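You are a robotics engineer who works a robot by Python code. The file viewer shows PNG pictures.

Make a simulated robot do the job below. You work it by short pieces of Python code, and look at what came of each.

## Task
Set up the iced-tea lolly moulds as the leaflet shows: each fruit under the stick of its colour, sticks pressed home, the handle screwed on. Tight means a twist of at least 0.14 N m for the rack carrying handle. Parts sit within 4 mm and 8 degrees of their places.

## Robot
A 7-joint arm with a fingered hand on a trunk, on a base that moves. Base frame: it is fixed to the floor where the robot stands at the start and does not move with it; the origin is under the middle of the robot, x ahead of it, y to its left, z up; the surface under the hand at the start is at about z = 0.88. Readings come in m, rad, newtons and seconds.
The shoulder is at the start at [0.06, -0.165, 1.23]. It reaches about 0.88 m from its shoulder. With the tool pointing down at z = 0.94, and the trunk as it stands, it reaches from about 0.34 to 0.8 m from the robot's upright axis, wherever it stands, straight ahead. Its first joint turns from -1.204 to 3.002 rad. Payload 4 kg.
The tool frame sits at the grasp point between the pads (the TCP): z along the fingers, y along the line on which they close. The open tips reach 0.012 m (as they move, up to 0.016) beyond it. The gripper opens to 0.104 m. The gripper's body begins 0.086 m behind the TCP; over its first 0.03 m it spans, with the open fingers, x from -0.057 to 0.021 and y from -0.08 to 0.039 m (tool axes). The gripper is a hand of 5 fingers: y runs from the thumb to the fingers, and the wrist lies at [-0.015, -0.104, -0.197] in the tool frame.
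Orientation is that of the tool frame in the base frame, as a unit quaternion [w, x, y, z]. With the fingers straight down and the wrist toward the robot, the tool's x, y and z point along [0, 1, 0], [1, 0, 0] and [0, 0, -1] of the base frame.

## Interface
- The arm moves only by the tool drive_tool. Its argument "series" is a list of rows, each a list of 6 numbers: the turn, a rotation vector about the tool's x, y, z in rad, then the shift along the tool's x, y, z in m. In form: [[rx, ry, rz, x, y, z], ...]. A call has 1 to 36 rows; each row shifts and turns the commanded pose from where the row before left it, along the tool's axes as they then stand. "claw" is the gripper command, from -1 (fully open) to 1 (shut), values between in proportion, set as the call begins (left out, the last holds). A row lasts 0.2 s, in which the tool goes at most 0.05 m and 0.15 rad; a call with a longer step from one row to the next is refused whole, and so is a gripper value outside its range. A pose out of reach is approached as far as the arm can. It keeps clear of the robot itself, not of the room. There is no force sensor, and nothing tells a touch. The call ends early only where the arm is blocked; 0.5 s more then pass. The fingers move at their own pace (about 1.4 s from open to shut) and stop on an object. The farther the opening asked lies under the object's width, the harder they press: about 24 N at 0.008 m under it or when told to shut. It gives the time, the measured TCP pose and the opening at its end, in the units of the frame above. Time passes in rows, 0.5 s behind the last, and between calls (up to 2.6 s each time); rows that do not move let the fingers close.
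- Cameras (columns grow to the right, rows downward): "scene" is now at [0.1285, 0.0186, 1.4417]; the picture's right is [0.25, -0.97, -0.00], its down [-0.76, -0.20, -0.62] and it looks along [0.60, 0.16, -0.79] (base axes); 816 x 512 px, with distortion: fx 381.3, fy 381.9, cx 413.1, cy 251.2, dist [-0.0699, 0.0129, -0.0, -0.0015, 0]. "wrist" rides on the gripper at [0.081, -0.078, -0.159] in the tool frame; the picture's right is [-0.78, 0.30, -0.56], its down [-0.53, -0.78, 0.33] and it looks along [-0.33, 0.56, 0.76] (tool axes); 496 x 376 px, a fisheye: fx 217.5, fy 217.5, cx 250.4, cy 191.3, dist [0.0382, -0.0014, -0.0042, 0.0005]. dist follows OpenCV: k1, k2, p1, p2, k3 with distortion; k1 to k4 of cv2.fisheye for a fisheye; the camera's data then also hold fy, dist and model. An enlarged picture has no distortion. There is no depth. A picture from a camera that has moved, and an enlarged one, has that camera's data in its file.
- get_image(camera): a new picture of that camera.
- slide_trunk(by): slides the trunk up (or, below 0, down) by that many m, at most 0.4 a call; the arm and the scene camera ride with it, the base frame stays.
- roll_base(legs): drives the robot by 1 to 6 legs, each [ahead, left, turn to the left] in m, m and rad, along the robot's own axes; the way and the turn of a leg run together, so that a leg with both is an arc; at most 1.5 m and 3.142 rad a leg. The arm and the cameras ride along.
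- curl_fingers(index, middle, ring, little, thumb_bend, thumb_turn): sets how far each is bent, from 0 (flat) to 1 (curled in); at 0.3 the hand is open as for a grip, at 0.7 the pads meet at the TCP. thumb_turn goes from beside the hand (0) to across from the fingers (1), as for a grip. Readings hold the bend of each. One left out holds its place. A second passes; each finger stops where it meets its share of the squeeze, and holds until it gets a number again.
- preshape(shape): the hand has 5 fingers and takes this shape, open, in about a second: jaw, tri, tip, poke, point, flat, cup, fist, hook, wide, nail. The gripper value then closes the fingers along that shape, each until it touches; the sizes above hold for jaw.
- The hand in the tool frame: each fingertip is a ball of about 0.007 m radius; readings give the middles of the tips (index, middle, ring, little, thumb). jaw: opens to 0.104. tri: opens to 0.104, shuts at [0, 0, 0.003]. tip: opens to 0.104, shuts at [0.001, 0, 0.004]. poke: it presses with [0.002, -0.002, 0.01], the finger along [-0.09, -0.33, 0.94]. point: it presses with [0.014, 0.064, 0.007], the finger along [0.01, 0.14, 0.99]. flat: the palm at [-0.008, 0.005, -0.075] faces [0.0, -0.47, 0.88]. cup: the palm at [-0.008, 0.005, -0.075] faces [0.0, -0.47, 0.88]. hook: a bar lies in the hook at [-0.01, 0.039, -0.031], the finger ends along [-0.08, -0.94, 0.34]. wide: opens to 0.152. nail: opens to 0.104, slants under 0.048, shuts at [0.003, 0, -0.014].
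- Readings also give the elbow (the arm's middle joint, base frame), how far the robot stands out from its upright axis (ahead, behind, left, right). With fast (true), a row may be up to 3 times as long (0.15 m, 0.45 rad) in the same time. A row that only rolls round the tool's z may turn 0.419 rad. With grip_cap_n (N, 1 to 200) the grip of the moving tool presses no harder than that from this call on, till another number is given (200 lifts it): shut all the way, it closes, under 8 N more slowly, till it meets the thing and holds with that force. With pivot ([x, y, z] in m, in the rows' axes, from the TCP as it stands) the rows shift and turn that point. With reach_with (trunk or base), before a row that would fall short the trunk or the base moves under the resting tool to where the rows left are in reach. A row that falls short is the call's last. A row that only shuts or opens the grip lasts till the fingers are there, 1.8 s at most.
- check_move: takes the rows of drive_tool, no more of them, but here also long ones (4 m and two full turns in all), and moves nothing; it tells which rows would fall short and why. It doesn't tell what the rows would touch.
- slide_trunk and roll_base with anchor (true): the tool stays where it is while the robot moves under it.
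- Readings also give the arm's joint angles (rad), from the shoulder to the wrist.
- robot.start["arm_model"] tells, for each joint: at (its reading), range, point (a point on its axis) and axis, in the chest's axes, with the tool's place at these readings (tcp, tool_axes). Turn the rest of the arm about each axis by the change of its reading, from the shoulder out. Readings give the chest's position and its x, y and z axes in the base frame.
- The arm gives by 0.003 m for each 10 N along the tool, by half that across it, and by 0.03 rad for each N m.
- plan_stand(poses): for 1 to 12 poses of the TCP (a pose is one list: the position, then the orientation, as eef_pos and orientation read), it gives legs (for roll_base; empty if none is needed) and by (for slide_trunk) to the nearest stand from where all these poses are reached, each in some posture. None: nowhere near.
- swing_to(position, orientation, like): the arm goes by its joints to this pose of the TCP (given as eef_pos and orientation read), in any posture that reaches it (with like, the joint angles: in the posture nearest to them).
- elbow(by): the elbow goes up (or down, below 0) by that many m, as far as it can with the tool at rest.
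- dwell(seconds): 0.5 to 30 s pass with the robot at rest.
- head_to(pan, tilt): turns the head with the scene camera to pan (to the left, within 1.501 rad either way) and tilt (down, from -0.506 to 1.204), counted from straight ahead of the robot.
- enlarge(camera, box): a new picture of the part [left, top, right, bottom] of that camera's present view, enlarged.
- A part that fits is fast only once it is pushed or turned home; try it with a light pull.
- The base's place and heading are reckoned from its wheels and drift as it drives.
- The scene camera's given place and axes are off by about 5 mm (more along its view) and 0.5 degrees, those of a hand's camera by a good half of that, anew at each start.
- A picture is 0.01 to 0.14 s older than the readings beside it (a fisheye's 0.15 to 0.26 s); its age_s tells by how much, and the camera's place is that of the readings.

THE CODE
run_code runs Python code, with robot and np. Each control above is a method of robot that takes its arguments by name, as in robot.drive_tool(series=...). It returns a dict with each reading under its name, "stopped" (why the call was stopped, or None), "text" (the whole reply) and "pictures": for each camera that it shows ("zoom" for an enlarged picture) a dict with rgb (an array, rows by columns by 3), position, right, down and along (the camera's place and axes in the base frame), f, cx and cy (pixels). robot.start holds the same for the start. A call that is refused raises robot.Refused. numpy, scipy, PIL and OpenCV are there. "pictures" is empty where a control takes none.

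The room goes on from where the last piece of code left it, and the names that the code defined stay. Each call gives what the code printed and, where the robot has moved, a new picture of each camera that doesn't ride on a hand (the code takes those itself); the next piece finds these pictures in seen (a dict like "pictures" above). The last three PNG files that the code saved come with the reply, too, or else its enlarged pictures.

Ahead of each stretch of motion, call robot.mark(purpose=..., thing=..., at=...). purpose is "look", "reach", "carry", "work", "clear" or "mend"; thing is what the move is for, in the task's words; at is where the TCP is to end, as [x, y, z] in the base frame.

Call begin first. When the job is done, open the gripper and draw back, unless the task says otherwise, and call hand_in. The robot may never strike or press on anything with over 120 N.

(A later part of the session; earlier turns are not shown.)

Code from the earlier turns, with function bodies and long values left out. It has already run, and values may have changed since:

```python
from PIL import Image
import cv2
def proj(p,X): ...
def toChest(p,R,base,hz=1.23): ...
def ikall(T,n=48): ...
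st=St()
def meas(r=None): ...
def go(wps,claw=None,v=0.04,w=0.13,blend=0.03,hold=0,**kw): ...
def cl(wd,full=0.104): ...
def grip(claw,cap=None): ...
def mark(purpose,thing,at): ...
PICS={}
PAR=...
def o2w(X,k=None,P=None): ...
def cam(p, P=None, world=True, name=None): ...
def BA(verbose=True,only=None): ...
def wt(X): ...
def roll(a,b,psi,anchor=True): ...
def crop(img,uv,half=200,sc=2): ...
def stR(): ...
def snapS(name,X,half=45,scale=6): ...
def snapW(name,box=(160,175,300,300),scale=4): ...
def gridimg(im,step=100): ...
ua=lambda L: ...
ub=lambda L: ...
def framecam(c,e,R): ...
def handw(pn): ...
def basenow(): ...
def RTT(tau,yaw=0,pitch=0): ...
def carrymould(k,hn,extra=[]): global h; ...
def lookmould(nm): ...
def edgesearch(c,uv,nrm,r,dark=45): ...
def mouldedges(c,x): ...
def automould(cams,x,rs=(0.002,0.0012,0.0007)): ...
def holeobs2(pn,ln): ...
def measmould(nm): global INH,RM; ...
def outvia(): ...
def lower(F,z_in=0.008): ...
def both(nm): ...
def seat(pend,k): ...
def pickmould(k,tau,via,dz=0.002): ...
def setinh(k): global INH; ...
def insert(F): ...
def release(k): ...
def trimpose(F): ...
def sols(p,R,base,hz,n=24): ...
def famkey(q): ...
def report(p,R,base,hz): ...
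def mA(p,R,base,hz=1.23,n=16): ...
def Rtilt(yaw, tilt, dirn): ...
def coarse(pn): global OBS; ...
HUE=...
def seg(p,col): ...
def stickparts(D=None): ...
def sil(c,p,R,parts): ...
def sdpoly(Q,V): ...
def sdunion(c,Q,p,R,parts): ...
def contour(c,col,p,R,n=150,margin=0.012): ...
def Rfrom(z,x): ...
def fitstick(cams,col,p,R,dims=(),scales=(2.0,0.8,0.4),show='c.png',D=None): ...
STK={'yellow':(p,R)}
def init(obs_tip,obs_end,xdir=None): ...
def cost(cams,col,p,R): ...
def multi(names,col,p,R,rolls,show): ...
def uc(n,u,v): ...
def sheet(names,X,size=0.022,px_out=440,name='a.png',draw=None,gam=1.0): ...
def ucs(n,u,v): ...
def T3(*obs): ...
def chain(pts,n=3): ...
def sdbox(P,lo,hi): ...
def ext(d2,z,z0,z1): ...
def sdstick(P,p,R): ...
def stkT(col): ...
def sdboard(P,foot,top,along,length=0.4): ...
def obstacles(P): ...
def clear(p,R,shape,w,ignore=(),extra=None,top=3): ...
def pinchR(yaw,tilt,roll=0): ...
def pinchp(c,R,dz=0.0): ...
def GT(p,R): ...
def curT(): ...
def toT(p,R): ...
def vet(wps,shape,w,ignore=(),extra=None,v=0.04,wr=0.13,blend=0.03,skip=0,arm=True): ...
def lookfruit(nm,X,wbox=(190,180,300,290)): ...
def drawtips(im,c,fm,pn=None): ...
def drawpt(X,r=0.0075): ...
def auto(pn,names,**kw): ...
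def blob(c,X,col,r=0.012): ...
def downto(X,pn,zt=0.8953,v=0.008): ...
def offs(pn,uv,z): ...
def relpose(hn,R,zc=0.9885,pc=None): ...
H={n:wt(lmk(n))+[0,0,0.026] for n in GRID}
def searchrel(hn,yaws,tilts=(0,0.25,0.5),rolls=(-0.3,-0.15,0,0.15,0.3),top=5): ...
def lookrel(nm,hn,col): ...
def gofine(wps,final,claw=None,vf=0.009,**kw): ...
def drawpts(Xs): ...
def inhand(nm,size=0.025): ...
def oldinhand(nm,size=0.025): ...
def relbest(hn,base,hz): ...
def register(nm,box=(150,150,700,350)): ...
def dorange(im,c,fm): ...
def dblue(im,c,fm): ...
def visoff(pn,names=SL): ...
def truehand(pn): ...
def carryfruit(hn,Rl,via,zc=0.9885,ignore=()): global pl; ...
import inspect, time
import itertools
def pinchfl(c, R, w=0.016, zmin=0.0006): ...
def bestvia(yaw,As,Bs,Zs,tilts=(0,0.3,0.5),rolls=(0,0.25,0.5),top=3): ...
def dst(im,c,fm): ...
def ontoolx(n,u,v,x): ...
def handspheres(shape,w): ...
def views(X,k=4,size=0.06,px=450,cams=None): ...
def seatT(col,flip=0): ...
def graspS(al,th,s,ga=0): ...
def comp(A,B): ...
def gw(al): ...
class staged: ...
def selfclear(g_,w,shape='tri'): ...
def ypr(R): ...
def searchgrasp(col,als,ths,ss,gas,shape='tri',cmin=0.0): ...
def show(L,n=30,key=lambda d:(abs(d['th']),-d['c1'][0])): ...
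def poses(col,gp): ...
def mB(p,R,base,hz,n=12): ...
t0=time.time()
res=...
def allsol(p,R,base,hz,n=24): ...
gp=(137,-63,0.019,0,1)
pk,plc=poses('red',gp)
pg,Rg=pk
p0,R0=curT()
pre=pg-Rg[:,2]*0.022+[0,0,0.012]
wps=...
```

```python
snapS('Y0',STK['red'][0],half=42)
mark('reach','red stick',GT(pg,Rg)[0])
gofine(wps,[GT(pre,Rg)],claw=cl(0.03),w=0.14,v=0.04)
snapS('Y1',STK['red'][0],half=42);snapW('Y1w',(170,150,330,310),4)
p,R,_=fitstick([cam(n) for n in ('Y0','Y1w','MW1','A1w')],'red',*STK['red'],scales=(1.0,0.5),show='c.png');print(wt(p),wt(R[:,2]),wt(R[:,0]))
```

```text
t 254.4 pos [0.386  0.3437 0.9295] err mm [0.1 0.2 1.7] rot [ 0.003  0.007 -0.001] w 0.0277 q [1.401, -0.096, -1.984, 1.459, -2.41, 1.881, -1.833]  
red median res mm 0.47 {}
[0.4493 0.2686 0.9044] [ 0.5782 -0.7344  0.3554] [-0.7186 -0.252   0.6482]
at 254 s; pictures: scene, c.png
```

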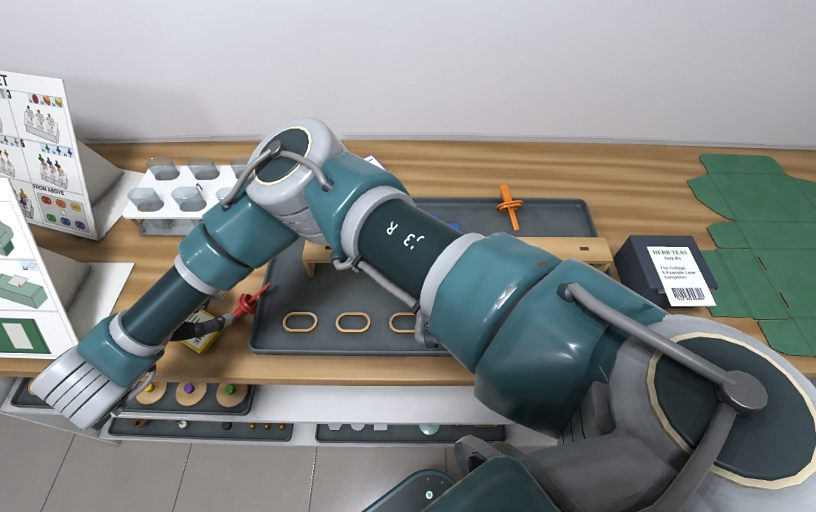

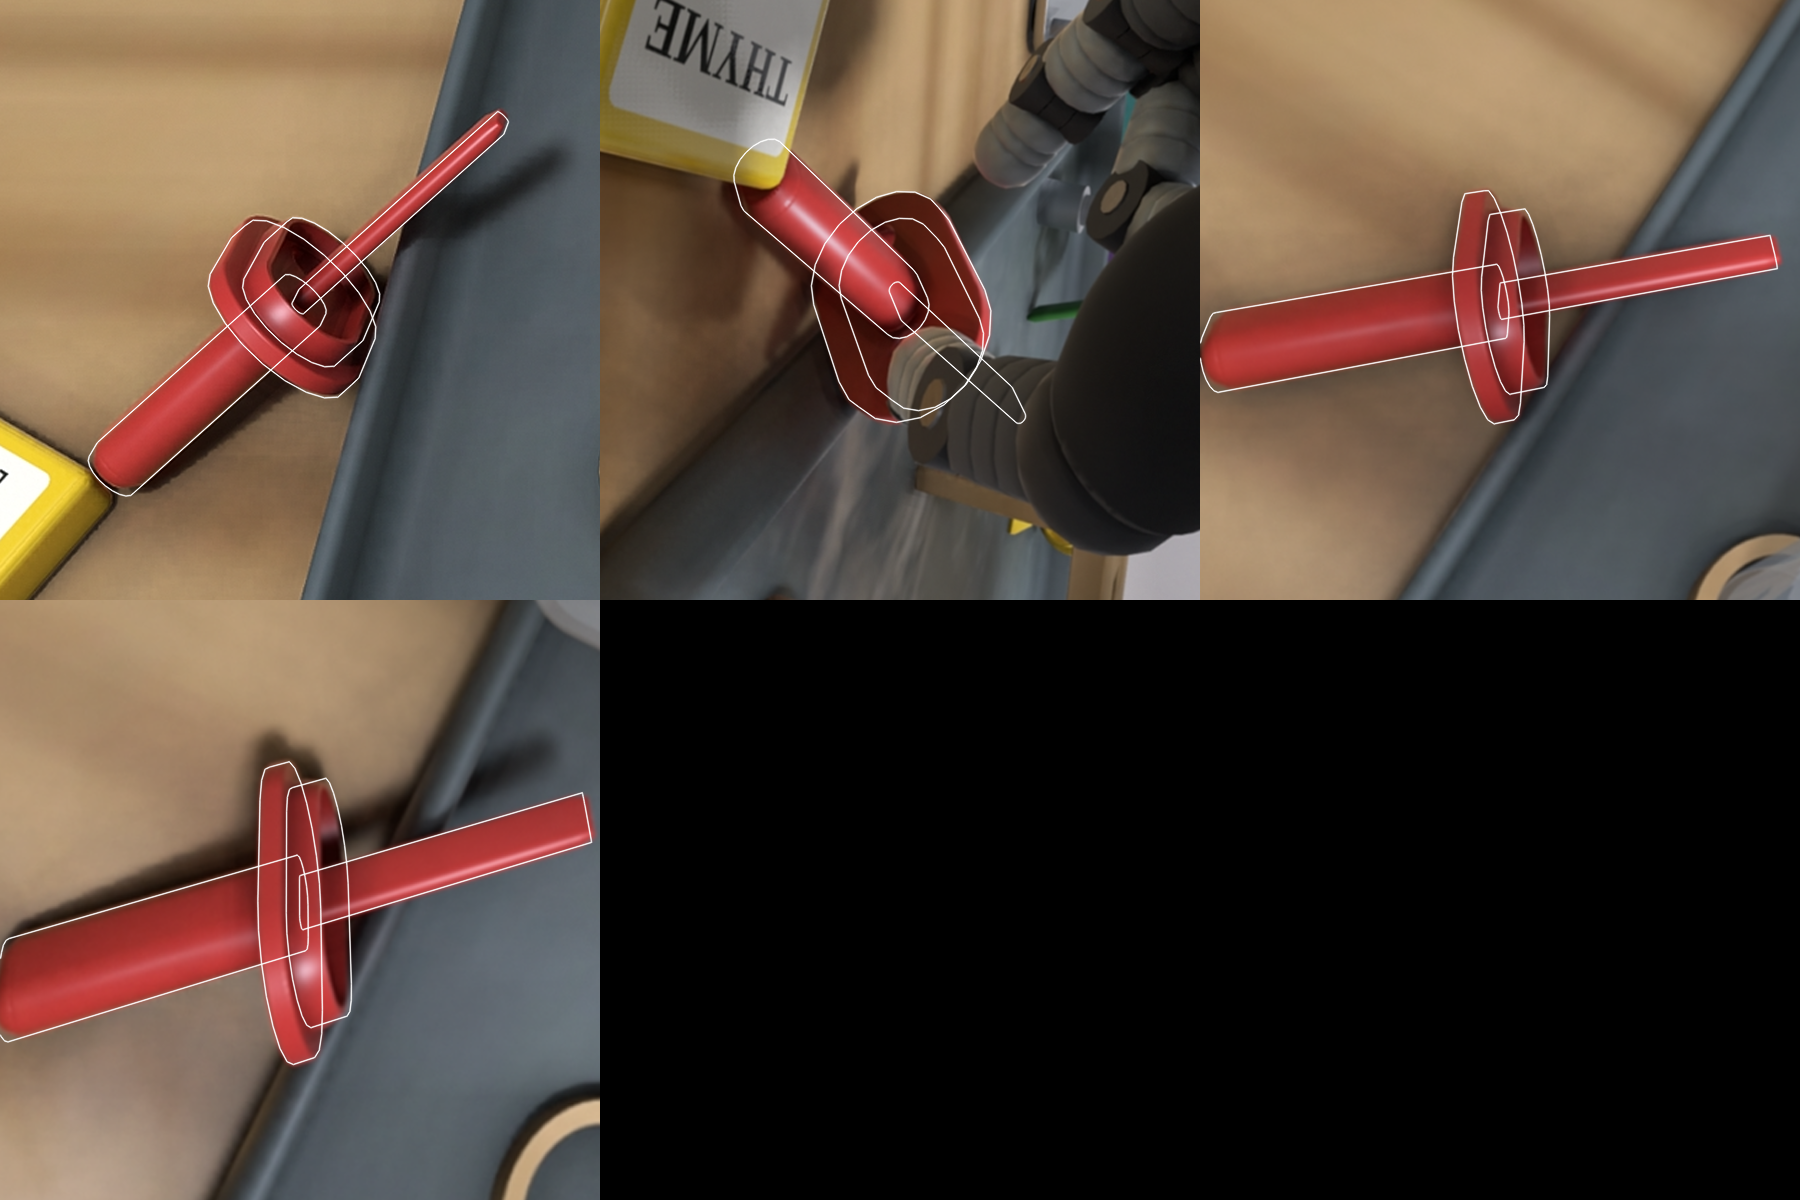

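```python
STK['red']=(p,R)
gp=(134,-63,0.019,0,1);g_=graspS(*gp[:4]);(pg,Rg),plc=poses('red',gp);print(pg,ypr(Rg))
fin=[GT(pg+[0,0,0.01]-Rg[:,2]*0.005,Rg),GT(pg,Rg)]
ok=vet(fin,'tip',0.03,ignore=('tipfloor',),v=0.008,blend=0.003)
if ok:
    go(fin,v=0.008,w=0.04,blend=0.003)
    Xg=STK['red'][0]-STK['red'][1][:,2]*0.019
    snapS('Y2',Xg,half=42);snapW('Y2w',(190,170,320,300),5)
    Image.fromarray(sheet(('Y2','Y2w'),Xg,0.04,800,draw=drawpt(Xg,0.002),gam=0.7)).save('a.png')
```

```text
[0.4373 0.2846 0.8997] (38, -48, 0)
6 rows; least clearances [((6.0, 'red stick', 'thumb'), 4), ((6.1, 'red stick', 'thumb'), 5), ((7.1, 'red stick', 'thumb'), 3)]
every row is in reach

t 256.1 pos [0.399  0.3349 0.901 ] err mm [1.4 1.7 1.3] rot [ 0.005  0.006 -0.001] w 0.0277 q [1.246, -0.033, -1.883, 1.431, -2.62, 1.922, -1.937]
at 256 s; pictures: scene, a.png
```

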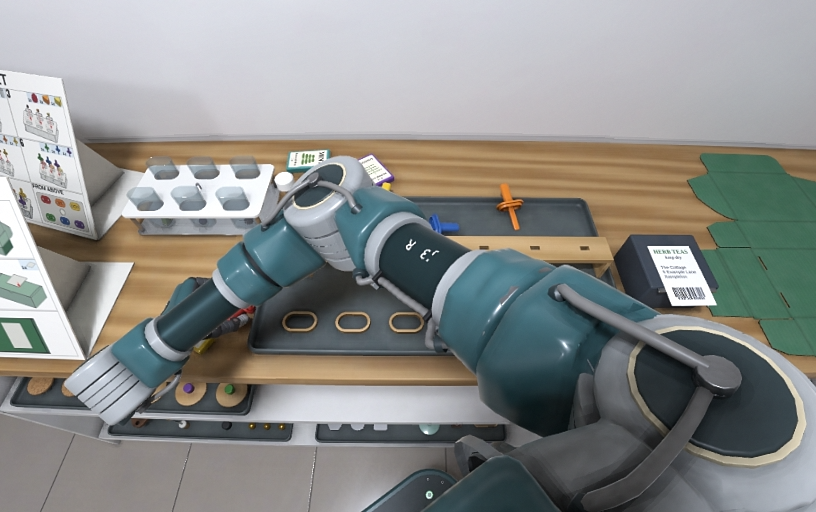

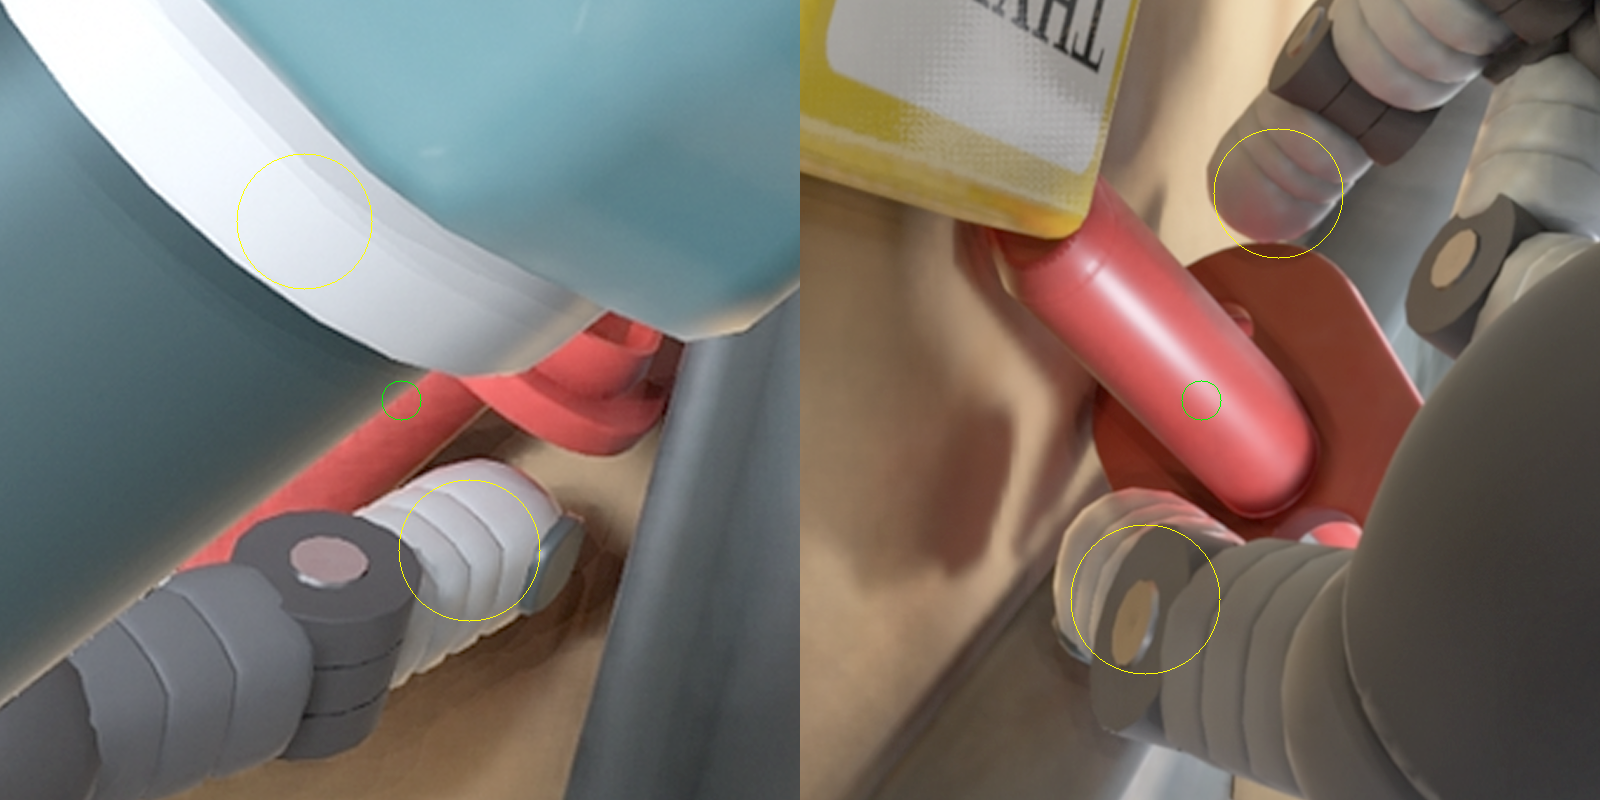

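```python
print(wt(o2w(st.r['elbow'])))
r=grip(1,cap=12)
mark('carry','red stick',GT(*plc)[0])
up=[GT(pg+[0.001,0.002,0.02],Rg),GT(pg+[0.02,0.0,0.07],pinchR(np.radians(38),np.radians(-35),0))]
ok=vet(up,'tip',0.016,ignore=('tipfloor','red stick'),v=0.02,blend=0.01,wr=0.08)
if ok:
    go(up,v=0.02,w=0.08,blend=0.01)
    e,Rh=handw0=(o2w(meas()[0]),stR().T@meas()[1]);gi=(-g_[1].T@g_[0],g_[1].T);Ps=comp((e,Rh),gi)
    snapS('Y3',Ps[0],half=42);snapW('Y3w',(190,170,330,310),5)
    p,R,_=fitstick([cam(n) for n in ('Y3','Y3w')],'red',*Ps,show='c.png');print(st.r['fingertips'])
```

```text
[0.4238 0.0667 1.1577]
t 257.6 pos [0.3982 0.3348 0.902 ] err mm [0.6 1.6 2.3] rot [ 0.007  0.004 -0.001] w 0.0094 q [1.248, -0.035, -1.883, 1.431, -2.618, 1.923, -1.937]  
bend [0.66, 0.96, 0.99, 1.0, 0.65, 1.0] tips [[0.0013, 0.0112, 0.0039], [-0.0085, -0.0031, -0.0518], [-0.0243, -0.0071, -0.0605], [-0.0361, -0.0079, -0.0649], [-0.0003, -0.0141, 0.0027]]
5 rows; least clearances [((13.7, 'thyme', 'index'), 0), ((26.5, 'thyme', 'thumb'), 1), ((41.8, 'thyme', 'thumb'), 2)]
every row is in reach

t 259.7 pos [0.4167 0.3367 0.9719] err mm [-0.8  1.1  2.2] rot [-0.003  0.007 -0.002] w 0.0086 q [1.496, 0.113, -1.859, 1.658, -2.37, 1.792, -1.812]  
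red median res mm 0.83 {}
[[0.0007, 0.0088, 0.0043], [-0.0092, -0.002, -0.0583], [-0.0253, -0.004, -0.0665], [-0.0366, -0.006, -0.0701], [-0.0003, -0.0119, 0.0028]]
at 260 s; pictures: scene, c.png
```

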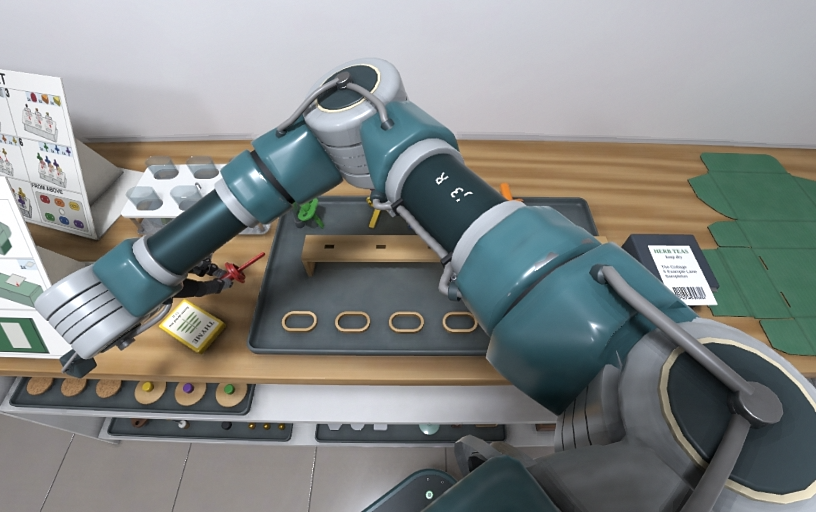

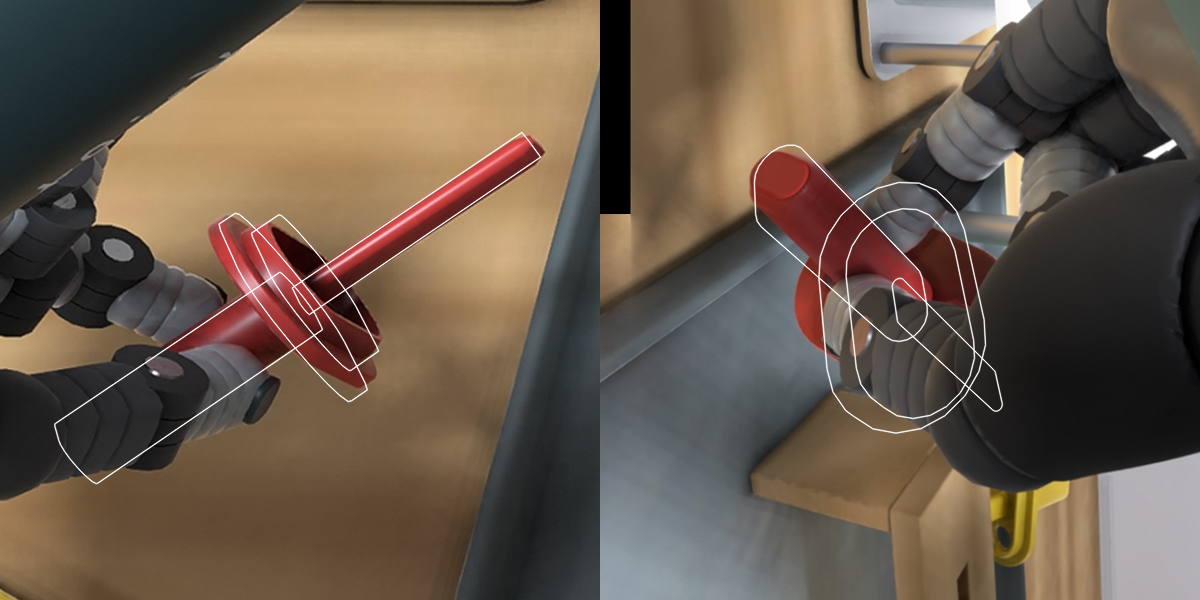

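```python
def inv(A): return (-A[1].T@A[0],A[1].T)
def handpose(pn):
    PAR.pop('n_'+pn,None);return handw(pn)
def describe(gi):
    # gi: stick in tool frame -> grasp description
    p,R=gi;z=R[:,2];th=np.degrees(np.arctan2(z[0],z[2]));ga=np.degrees(np.arcsin(z[1]));y=R.T@[0,1,0];al=np.degrees(np.arctan2(-y[0],y[1]))%360
    c=R.T@(np.array([0.0003,-0.0013,0.0035])-p);return 'al %.1f th %.1f skew %.1f pinch in stick frame mm %s'%(al,th,ga,(c*1000).round(1))
def fitheld(names,wn,col,inits,show='c.png'):
    cams=[cam(n) for n in names];Hd=handpose(wn);out=[]
    for gi in inits:
        p,R,_=fitstick(cams,col,*comp(Hd,gi),show=None);out.append((cost(cams,col,p,R),p,R))
    c_,p,R=min(out,key=lambda x:x[0]);p,R,_=fitstick(cams,col,p,R,scales=(0.4,),show=show);gi=comp(inv(Hd),(p,R));print('cost',round(c_,2),describe(gi));return gi,(p,R)
gi,Ps=fitheld(('Y3','Y3w'),'Y3w','red',[inv(graspS(al,th,0.017)) for al in (165,180) for th in (-65,-50,-35)])
```

```text
red median res mm 0.62 {}
red median res mm 0.6 {}
red median res mm 0.93 {}
red median res mm 0.54 {}
red median res mm 0.55 {}
red median res mm 0.86 {}
red median res mm 0.44 {}
cost 0.9 al 158.8 th -66.3 skew -2.8 pinch in stick frame mm [ -3.9  -3.2 -18.3]
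at 260 s; pictures: c.png
```

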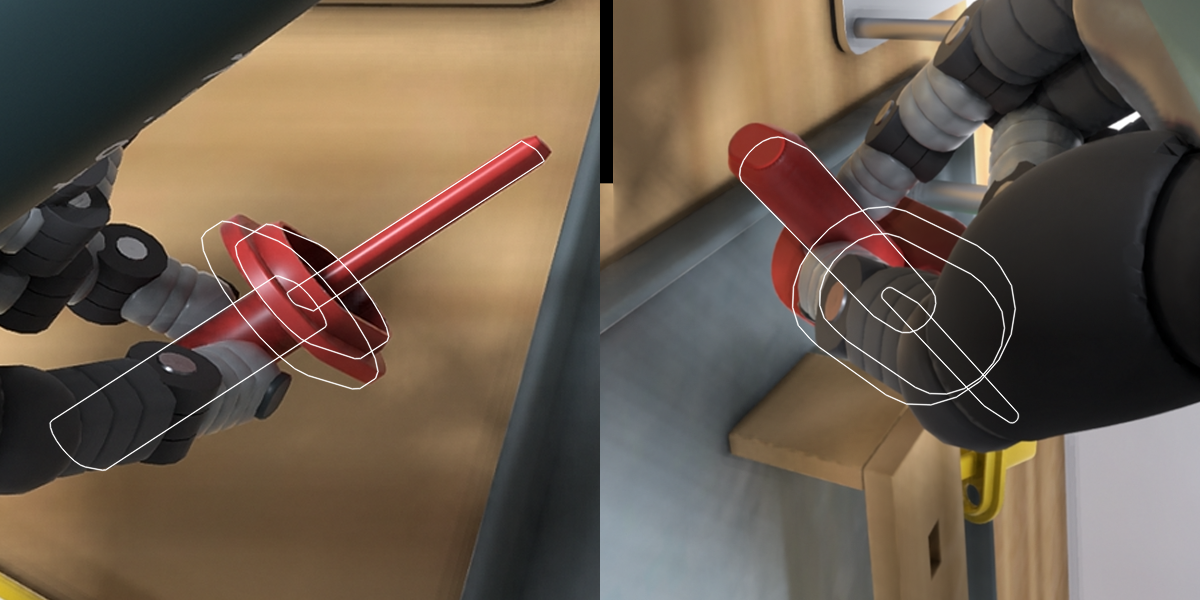

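```python
def densehand(tips):
    w=(tips[0][1]-tips[4][1])-0.013;S,N=handspheres('tip',w);out=[]
    dy=(tips[0][1]+tips[4][1])/2+0.0005
    for n in ('index','middle','thumb','ring','little'):
        A=S[N==n].copy()
        if n in('index','thumb'): A[:,1]+=dy*np.clip(1+A[:,2]/0.08,0,1)
        for a,b in zip(A[:-1],A[1:]): out+=[a+(b-a)*t for t in (0,0.33,0.66)]
        out.append(A[-1])
    return np.vstack([out,S[N=='palm']])
def handmask(c,Hd,tips,grow=0.0012):
    m=np.zeros(c['rgb'].shape[:2],'uint8');S=densehand(tips);X=S[:,:3]@Hd[1].T+Hd[0];d=(X-c['position'])@c['along']
    for x,di,r in zip(X,d,S[:,3]):
        if di<r+0.01: continue
        v=x-c['position'];L_=np.linalg.norm(v);v/=L_;a=np.cross(v,[0.1,0.2,1]);a/=np.linalg.norm(a);b=np.cross(v,a);an=np.linspace(0,2*np.pi,20)
        ring=x+(r+grow)/np.sqrt(max(1-(r/L_)**2,0.05))*(np.outer(np.cos(an),a)+np.outer(np.sin(an),b))
        if ((ring-c['position'])@c['along']).min()<0.01: continue
        cv2.fillConvexPoly(m,np.clip(proj(c,ring),-5000,5000).astype(np.int32),1)
    return m
def contour(c,col,p,R,n=150,margin=0.012):
    if '_cont' not in c or c['_cont'][0]!=col:
        m=seg(c,col);px=c['f']/np.linalg.norm(c['position']-p);cs,_=cv2.findContours(m,cv2.RETR_EXTERNAL,cv2.CHAIN_APPROX_NONE)
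        cs=[k[:,0] for k in cs if cv2.contourArea(k)>(0.003*px)**2]
        Q=np.vstack(cs).astype(float) if cs else np.zeros((0,2))
        im=cv2.erode(np.asarray(c['rgb']).max(2),np.ones((7,7),'uint8'));Q=Q[im[Q[:,1].astype(int),Q[:,0].astype(int)]>3]
        h_,w_=m.shape;Q=Q[(Q[:,0]>2)&(Q[:,1]>2)&(Q[:,0]<w_-3)&(Q[:,1]<h_-3)]
        if 'mask' in c: Q=Q[c['mask'][Q[:,1].astype(int),Q[:,0].astype(int)]==0]
        c['_cont']=(col,Q)
    Q=c['_cont'][1];px=c['f']/np.linalg.norm(c['position']-p)
    if len(Q): Q=Q[np.abs(sdunion(c,Q,p,R,stickparts()))<margin*px]
    return Q[::max(1,len(Q)//n)]
def maskedcams(names,wn,tips=None):
    Hd=handpose(wn);cams=[cam(n) for n in names]
    for c in cams: c['mask']=handmask(c,Hd,tips or st.r['fingertips'])
    return cams,Hd
cams,Hd=maskedcams(('Y3','Y3w'),'Y3w')
ims=[]
for c in cams:
    px=c['f']/np.linalg.norm(c['position']-Ps[0]);half=int(0.06*px);im=c['rgb'].copy();cs,_=cv2.findContours(c['mask'],cv2.RETR_EXTERNAL,cv2.CHAIN_APPROX_NONE);cv2.drawContours(im,cs,-1,(0,255,0),1)
    for q in contour(c,'red',*Ps,n=400): im[int(q[1]),int(q[0])]=(255,255,0)
    ims.append(cv2.resize(crop(im,proj(c,Ps[0])[0],half,450/half)[0],(900,900)))
Image.fromarray(np.hstack(ims)).save('a.png')
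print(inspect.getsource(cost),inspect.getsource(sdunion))
```

```text
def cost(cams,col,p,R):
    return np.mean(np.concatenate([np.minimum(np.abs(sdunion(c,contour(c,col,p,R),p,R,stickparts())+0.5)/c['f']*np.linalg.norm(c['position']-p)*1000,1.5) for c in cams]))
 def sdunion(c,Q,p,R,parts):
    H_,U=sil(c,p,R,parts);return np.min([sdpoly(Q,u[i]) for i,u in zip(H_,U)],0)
at 260 s; pictures: a.png
```

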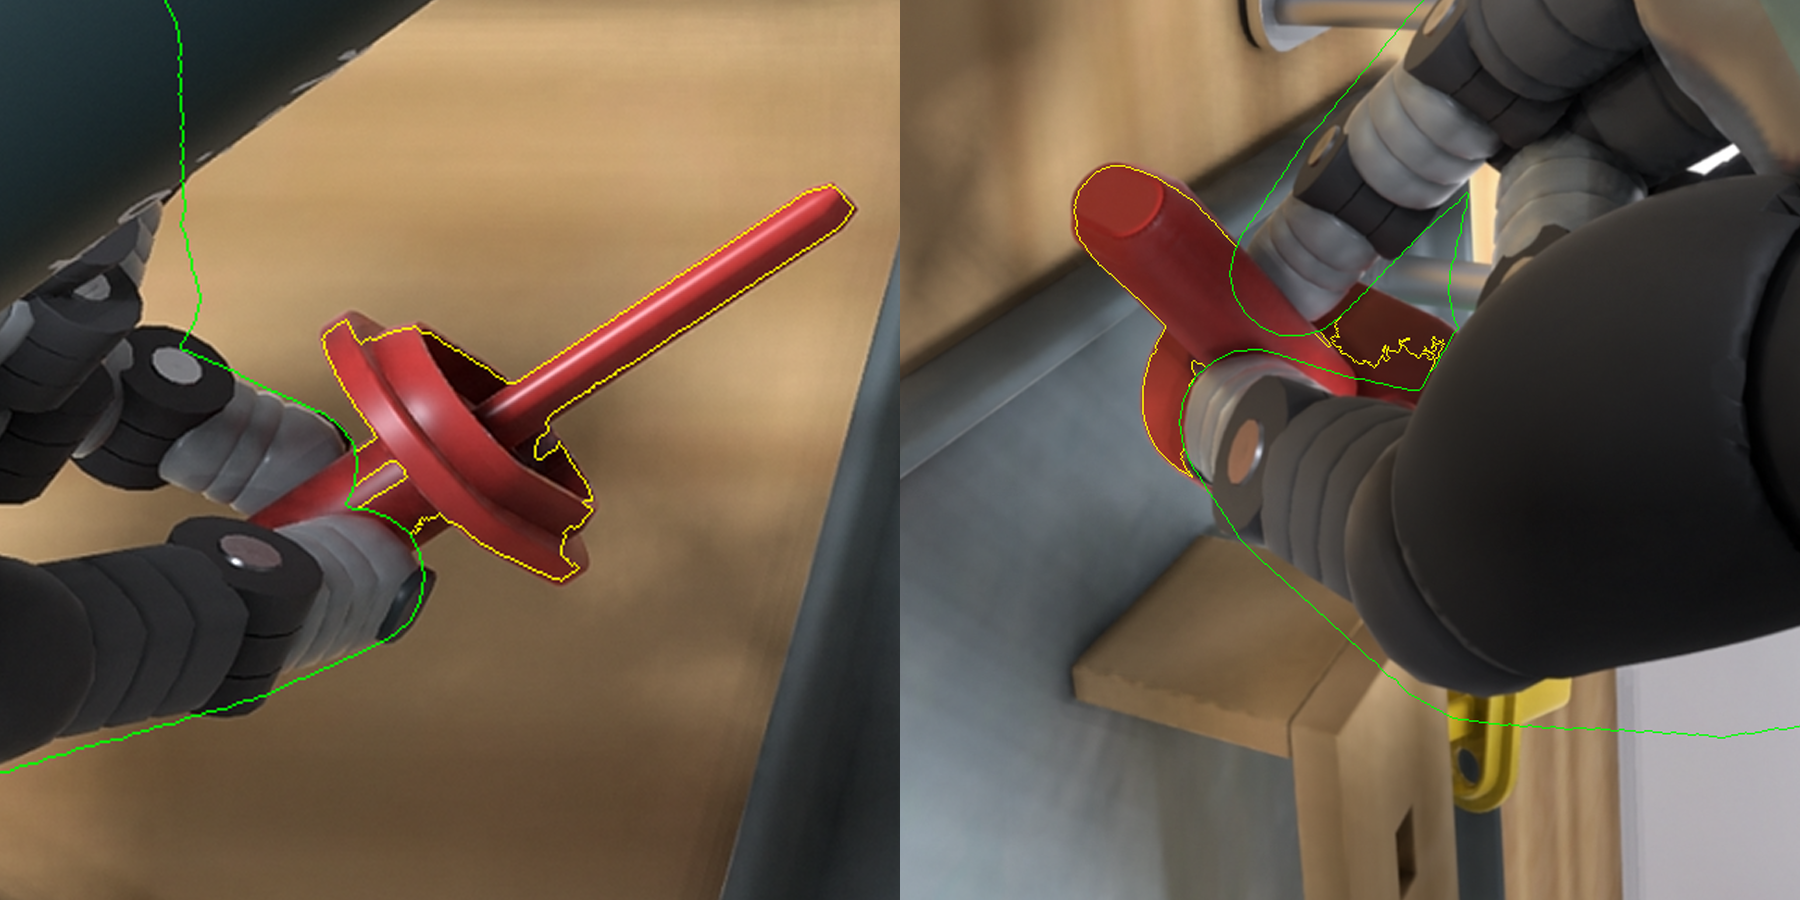

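```python
def seg(p,col):
    hsv=cv2.cvtColor(cv2.GaussianBlur(np.asarray(p['rgb']),(3,3),0).astype(np.float32)/255,cv2.COLOR_RGB2HSV);h0,dh,s0=HUE[col]
    m=((np.abs((hsv[...,0]-h0+180)%360-180)<dh)&(hsv[...,1]>s0)&(hsv[...,2]>0.04)).astype('uint8')
    return cv2.morphologyEx(m,cv2.MORPH_CLOSE,np.ones((3,3),'uint8'))
HUE['red']=(358,16,0.33)
def fitheld(names,wn,col,inits,show='c.png',tips=None):
    cams,Hd=maskedcams(names,wn,tips);out=[]
    import io,contextlib
    for gi in inits:
        with contextlib.redirect_stdout(io.StringIO()): p,R,_=fitstick(cams,col,*comp(Hd,gi),show=None)
        out.append((cost(cams,col,p,R),p,R))
    if len(out)>1: print([round(o[0],2) for o in out])
    c_,p,R=min(out,key=lambda x:x[0]);p,R,_=fitstick(cams,col,p,R,scales=(0.4,),show=show);gi=comp(inv(Hd),(p,R));print('cost',round(c_,2),describe(gi));return gi,(p,R)
gi,Ps=fitheld(('Y3','Y3w'),'Y3w','red',[inv(graspS(al,th,0.017)) for al in (165,180,195) for th in (-68,-55)])
```

```text
[np.float64(0.28), np.float64(0.28), np.float64(0.28), np.float64(0.28), np.float64(0.28), np.float64(0.28)]
red median res mm 0.21 {}
cost 0.28 al 161.8 th -62.7 skew 0.9 pinch in stick frame mm [  4.3  -0.7 -18.4]
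at 260 s; pictures: c.png
```

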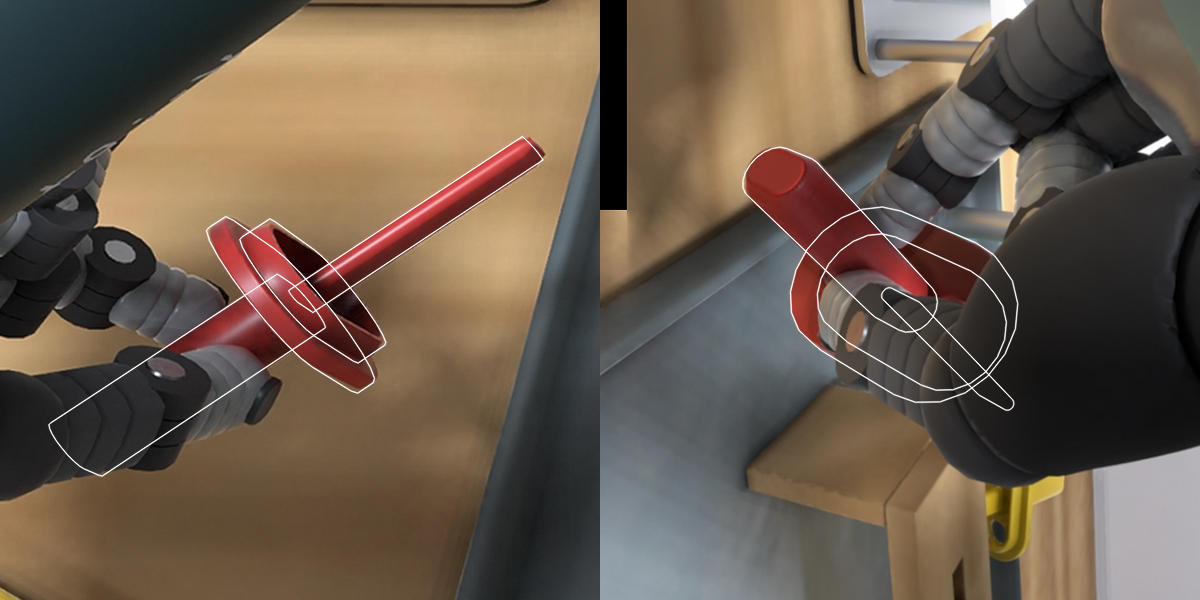

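```python
def heldspheres(gi):
    S=[(0,0,z,0.0045) for z in (0.012,0.022,0.032,0.042,0.05)]+[(x,y,0.001,0.008) for x,y in ((0.02,0),(-0.02,0),(0.011,0.009),(0.011,-0.009),(-0.011,0.009),(-0.011,-0.009),(0,0.009),(0,-0.009))]+[(0,0,z,0.009) for z in (-0.03,-0.04)]
    S=np.array(S);return np.c_[S[:,:3]@gi[1].T+gi[0],S[:,3]]
for fl in (0,1):
    pl,Rl=comp(seatT('red',fl),inv(gi));print(fl,pl,ypr(Rl))
pl,Rl=comp(seatT('red',1),inv(gi))
print(clear(pl,Rl,'tip',0.011,ignore=('red stick',),top=5))
for S_ in [(*basenow(),1.27),(*basenow(),1.2),(*basenow(),1.13),(0.045,-0.04,0.8,1.2),(0.045,-0.04,0.8,1.27),(0.045,0.0,0.8,1.2),(0.045,0.0,0.8,1.27),(0.045,0.0,0.9,1.25),(0.045,0.05,0.7,1.25)]:
    print(np.round(S_,2),mA(pl,Rl,S_[:3],S_[3],24),mA(pl+[0,0,0.065],Rl,S_[:3],S_[3],24)[0],[[mB(*x,S_[:3],S_[3])[0] for x in poses(c,gp_)] for c,gp_ in (('orange',(270,55,0.024,0,0)),('yellow',(270,42,0.024,0,0)))])
```

```text
0 [0.7158 0.5024 0.9977] (-164, 63, 2)
1 [0.7218 0.4886 0.9977] (16, 63, 2)
[(1.8, 'mould BM', 'little'), (11.0, 'mould BL', 'thumb'), (23.4, 'mould BR', 'palm'), (29.0, 'rack', 'little'), (30.9, 'handle', 'palm')]
[ 0.03 -0.04  0.61  1.27] (-1, None) -1 [[-1, 0.6], [0.64, 0.85]]
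[ 0.03 -0.04  0.61  1.2 ] (-1, None) -1 [[0.25, 0.64], [0.64, 0.86]]
[ 0.03 -0.04  0.61  1.13] (-1, None) -1 [[0.21, 0.65], [0.52, 0.88]]
[ 0.04 -0.04  0.8   1.2 ] (0.66, array([ 1.202 ,  0.4027, -1.0442,  0.6997, -1.6333,  0.3964, -2.3312])) 0.76 [[0.33, 0.9], [0.6, 1.01]]
[ 0.04 -0.04  0.8   1.27] (-1, None) 0.65 [[0.34, 0.87], [0.74, 1.1]]
[0.04 0.   0.8  1.2 ] (0.86, array([ 1.2572,  0.5894, -1.3289,  0.9176, -1.549 ,  0.2909, -2.1434])) 0.96 [[0.22, 1.02], [0.64, 0.93]]
[0.04 0.   0.8  1.27] (0.48, array([ 1.0622,  0.4749, -1.0321,  0.7631, -1.4717,  0.3117, -2.5173])) 0.84 [[0.22, 1.0], [0.78, 0.98]]
[0.04 0.   0.9  1.25] (0.76, array([ 1.1377,  0.7003, -1.2802,  0.934 , -1.475 ,  0.2108, -2.2422])) 1.01 [[0.25, 1.07], [0.75, 0.9]]
[0.04 0.05 0.7  1.25] (0.62, array([ 1.0656,  0.5097, -1.0662,  0.9228, -1.5786,  0.3464, -2.377 ])) 0.89 [[-1, 1.01], [0.73, 0.91]]
at 260 s; pictures: none, as the robot has not moved
```

```python
for S_ in [(0.045,b,ps,1.27) for b in (-0.04,-0.02,0.0) for ps in (0.85,0.95,1.05)]:
    print(np.round(S_,2),mA(pl,Rl,S_[:3],S_[3],24),[[mB(*x,S_[:3],S_[3])[0] for x in poses(c,gp_)] for c,gp_ in (('orange',(270,55,0.024,0,0)),('orange',(270,62,0.024,0,0)),('yellow',(270,42,0.024,0,0)))])
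print(st.r['stands out'],st.r['chest position'],basenow())
```

```text
[ 0.04 -0.04  0.85  1.27] (0.34, array([ 1.0489,  0.3531, -0.741 ,  0.5833, -1.6102,  0.3936, -2.6592])) [[0.34, 0.94], [0.52, 0.94], [0.74, 1.06]]
[ 0.04 -0.04  0.95  1.27] (0.53, array([ 1.0323,  0.5689, -0.9573,  0.7424, -1.5225,  0.3001, -2.4675])) [[0.32, 1.08], [0.06, 1.08], [0.75, 0.99]]
[ 0.04 -0.04  1.05  1.27] (0.68, array([ 0.9402,  0.7163, -0.8717,  0.8598, -1.6457,  0.2955, -2.3239])) [[0.34, 1.13], [0.48, 1.11], [0.41, 0.93]]
[ 0.04 -0.02  0.85  1.27] (0.47, array([ 1.0658,  0.4824, -1.011 ,  0.7204, -1.4625,  0.3081, -2.5326])) [[0.29, 1.01], [0.47, 1.0], [0.77, 1.0]]
[ 0.04 -0.02  0.95  1.27] (0.63, array([ 0.9873,  0.6371, -0.9418,  0.8488, -1.6037,  0.2993, -2.3681])) [[0.3, 1.13], [0.05, 1.11], [0.77, 0.94]]
[ 0.04 -0.02  1.05  1.27] (0.75, array([ 1.0292,  0.8365, -1.181 ,  0.9495, -1.4761,  0.174 , -2.2471])) [[0.15, 1.06], [0.11, 1.04], [0.5, 0.88]]
[0.04 0.   0.85 1.27] (0.57, array([ 1.027 ,  0.5533, -1.0016,  0.8286, -1.5441,  0.306 , -2.4328])) [[0.22, 1.06], [0.41, 1.06], [0.79, 0.95]]
[0.04 0.   0.95 1.27] (0.7, array([ 0.943 ,  0.6984, -0.9217,  0.9387, -1.6567,  0.3003, -2.3008])) [[0.2, 1.06], [0.44, 1.04], [0.8, 0.89]]
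[0.04 0.   1.05 1.27] (0.83, array([ 0.9924,  0.8976, -1.1622,  1.0277, -1.5406,  0.1665, -2.175 ])) [[-1, 0.99], [0.1, 0.97], [0.73, 0.83]]
[0.571, 0.24, 0.24, 0.245] [0.0409, -0.0338, 1.2684] (np.float64(0.033783546348440434), np.float64(-0.03859142622315199), np.float64(0.6073260212153738))
at 260 s; pictures: none, as the robot has not moved
```

```python
p0,R0=curT()
for S_ in [(*basenow(),1.27),(0.04,-0.03,0.78,1.27),(0.045,-0.02,0.95,1.27)]:
    print(mA(p0,R0,S_[:3],S_[3],24))
    for pp,RR in (([0.53,0.3,1.06],pinchR(0.5,0,0)),([0.6,0.36,1.08],pinchR(0.35,0.7,0))): print('    ',mA(pp,RR,S_[:3],S_[3],24))
```

```text
(0.42, array([ 1.7154,  0.0142, -2.1353,  1.6382, -2.1313,  1.5624, -1.6528]))
     (0.73, array([ 1.7163,  0.4602, -1.8001,  1.7025, -2.1138,  1.2803, -1.6593]))
     (0.69, array([ 1.6236,  0.5989, -1.7982,  1.5234, -2.1678,  0.622 , -1.3381]))
(0.37, array([ 1.7571,  0.2091, -2.1968,  1.7966, -2.1167,  1.5977, -1.5374]))
     (0.65, array([ 1.7506,  0.7121, -1.8411,  1.8682, -2.1399,  1.3272, -1.5875]))
     (0.6, array([ 1.6584,  0.8736, -1.8397,  1.6964, -2.2581,  0.6568, -1.2365]))
(0.28, array([ 1.8129,  0.3985, -2.287 ,  1.948 , -2.1063,  1.6164, -1.4239]))
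     (0.49, array([ 1.8169,  0.9701, -1.9158,  2.0194, -2.1619,  1.362 , -1.539 ]))
     (0.55, array([ 1.2294,  1.1586, -1.2965,  1.8435, -2.312 ,  0.8342, -1.3929]))
at 260 s; pictures: none, as the robot has not moved
```

```python
wps=[GT([0.5,0.3,1.05],pinchR(np.radians(32),-0.1,0)),GT([0.585,0.39,1.085],pinchR(np.radians(18),np.radians(50),0))]
ok=vet(wps,'tip',0.011,ignore=('red stick',),extra=heldspheres(gi),wr=0.13)
if ok:
    go(wps,w=0.13)
    roll(0.045,-0.02,0.95,True)
    print(st.r['fingertips'],st.r['elbow'])
```

```text
13 rows; least clearances [((46.8, 'mould FM', 'held'), 12), ((50.3, 'mould FM', 'held'), 11), ((51.6, 'mould FR', 'held'), 10)]
every row is in reach

t 262.8 pos [0.5326 0.455  1.0878] err mm [ 0.9 -0.4  2.8] rot [-0.001  0.008 -0.01 ] w 0.0086 q [1.236, 0.562, -1.274, 1.566, -2.416, 0.778, -1.374]  
t 266.4 pos [0.5357 0.4527 1.0856] err mm [0. 0. 0.] rot [0. 0. 0.] w 0.0086 q [1.072, 1.105, -1.141, 1.881, -2.485, 0.792, -1.183]  
base [0.0426, -0.0178, 1.058] wanted [ 0.0445 -0.0161] 1.0696739787846261 chest [0.0516, -0.0151, 1.2678] [0.669, 0.24, 0.24, 0.54]
[[0.0007, 0.0088, 0.0043], [-0.0092, -0.002, -0.0583], [-0.0253, -0.004, -0.0665], [-0.0366, -0.006, -0.0701], [0.0003, -0.0124, 0.002]] [0.5509, -0.0571, 1.1944]
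at 266 s; pictures: scene
```

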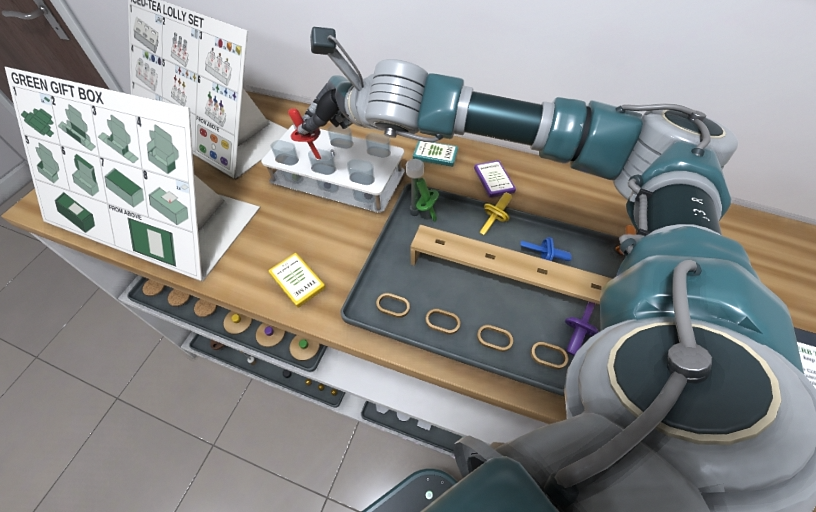

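```python
register('Z1',(250,110,630,320))
ok=auto('Z1',list(H),quiet=False);print(ok)
BA(False,only=['st%d'%st.stand,'n_Z1']);print(PAR['st%d'%st.stand],PAR['n_Z1'],basenow())
snapW('Z1w',(190,170,330,310),5);Ps=comp(handpose('Z1w'),gi);snapS('Z1s',Ps[0],half=42)
gi,Ps=fitheld(('Z1s','Z1w'),'Z1w','red',[gi])
Image.fromarray(PICS['Z1']['rgb']).save('a.png')
```

```text
['s0', 's1', 's2', 's3'] [ 0.0049 -0.0137 -0.0249]
Z1 BL [ 1.7 -0. ] [1.4367 0.0556 0.0302] 0.41 rejected
Z1 BM [-0.1  0. ] [1.7201 0.0519 0.0298] 0.93 
Z1 BR [0.  0.1] [1.7169 0.0521 0.0299] 0.94 
Z1 FL [-0.2 -0. ] [1.7108 0.052  0.0298] 0.93 
Z1 FM [-0. -0.] [1.7108 0.052  0.03  ] 0.92 
Z1 FR [-0.  0.] [1.7164 0.0521 0.0298] 0.94 
['BM', 'BR', 'FL', 'FM', 'FR']
[ 0.0049 -0.0137 -0.0247] [-0. -0. -0. -0. -0. -0.] (np.float64(0.04275420240726305), np.float64(-0.021636777383413866), np.float64(0.9416859079727304))
red median res mm 0.22 {}
cost 0.52 al 163.9 th -64.1 skew -0.2 pinch in stick frame mm [ 10.1   0.8 -22.4]
at 266 s; pictures: c.png, a.png
```

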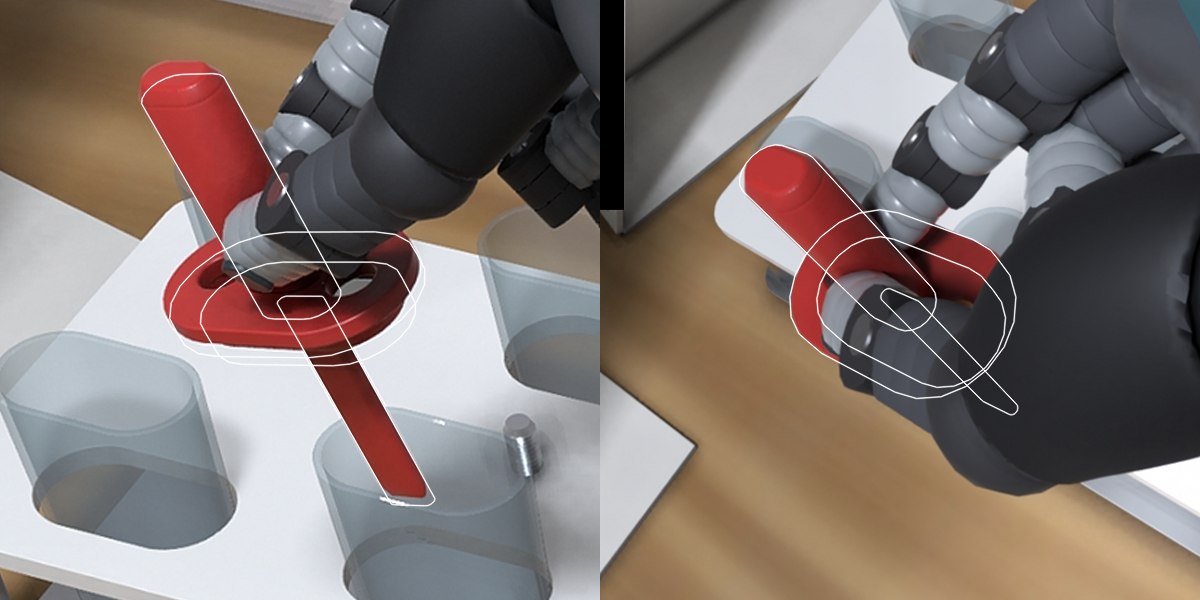

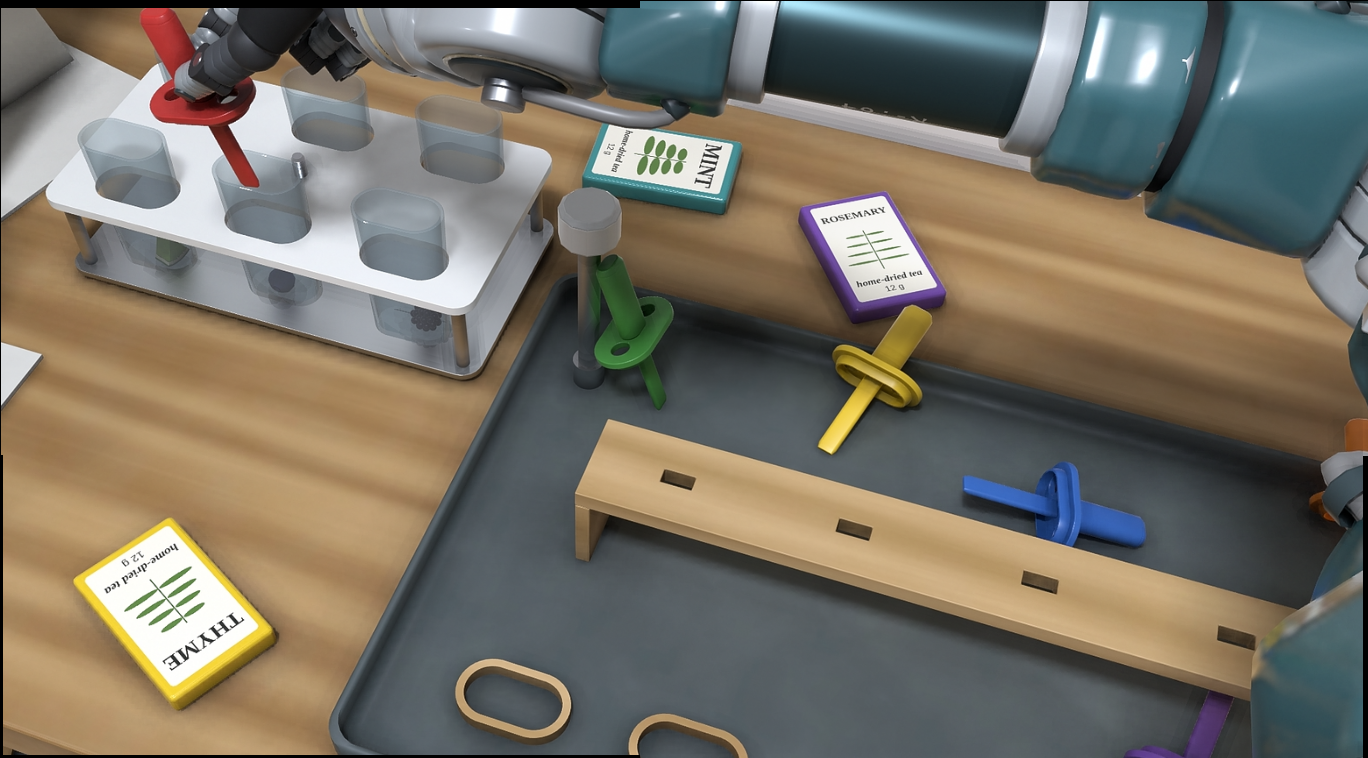

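```python
gi0=inv(graspS(162,-63,0.018));gi0=(gi0[0]-gi0[1][:,0]*0.003,gi0[1])
def jig(gi,ds=(-0.003,0,0.003)): return [(gi[0]+gi[1][:,2]*d,gi[1]) for d in ds]
gi,Ps=fitheld(('Z1s','Z1w'),'Z1w','red',jig(gi0))
g2,_=fitheld(('Z1s',),'Z1w','red',[gi],show=None)
```

```text
[np.float64(0.52), np.float64(0.52), np.float64(0.52)]
red median res mm 0.22 {}
cost 0.52 al 163.9 th -64.1 skew -0.2 pinch in stick frame mm [ 10.1   0.8 -22.4]
red median res mm 0.18 {}
cost 0.39 al 162.8 th -64.5 skew -0.8 pinch in stick frame mm [ 14.4   4.5 -22. ]
at 266 s; pictures: c.png
```

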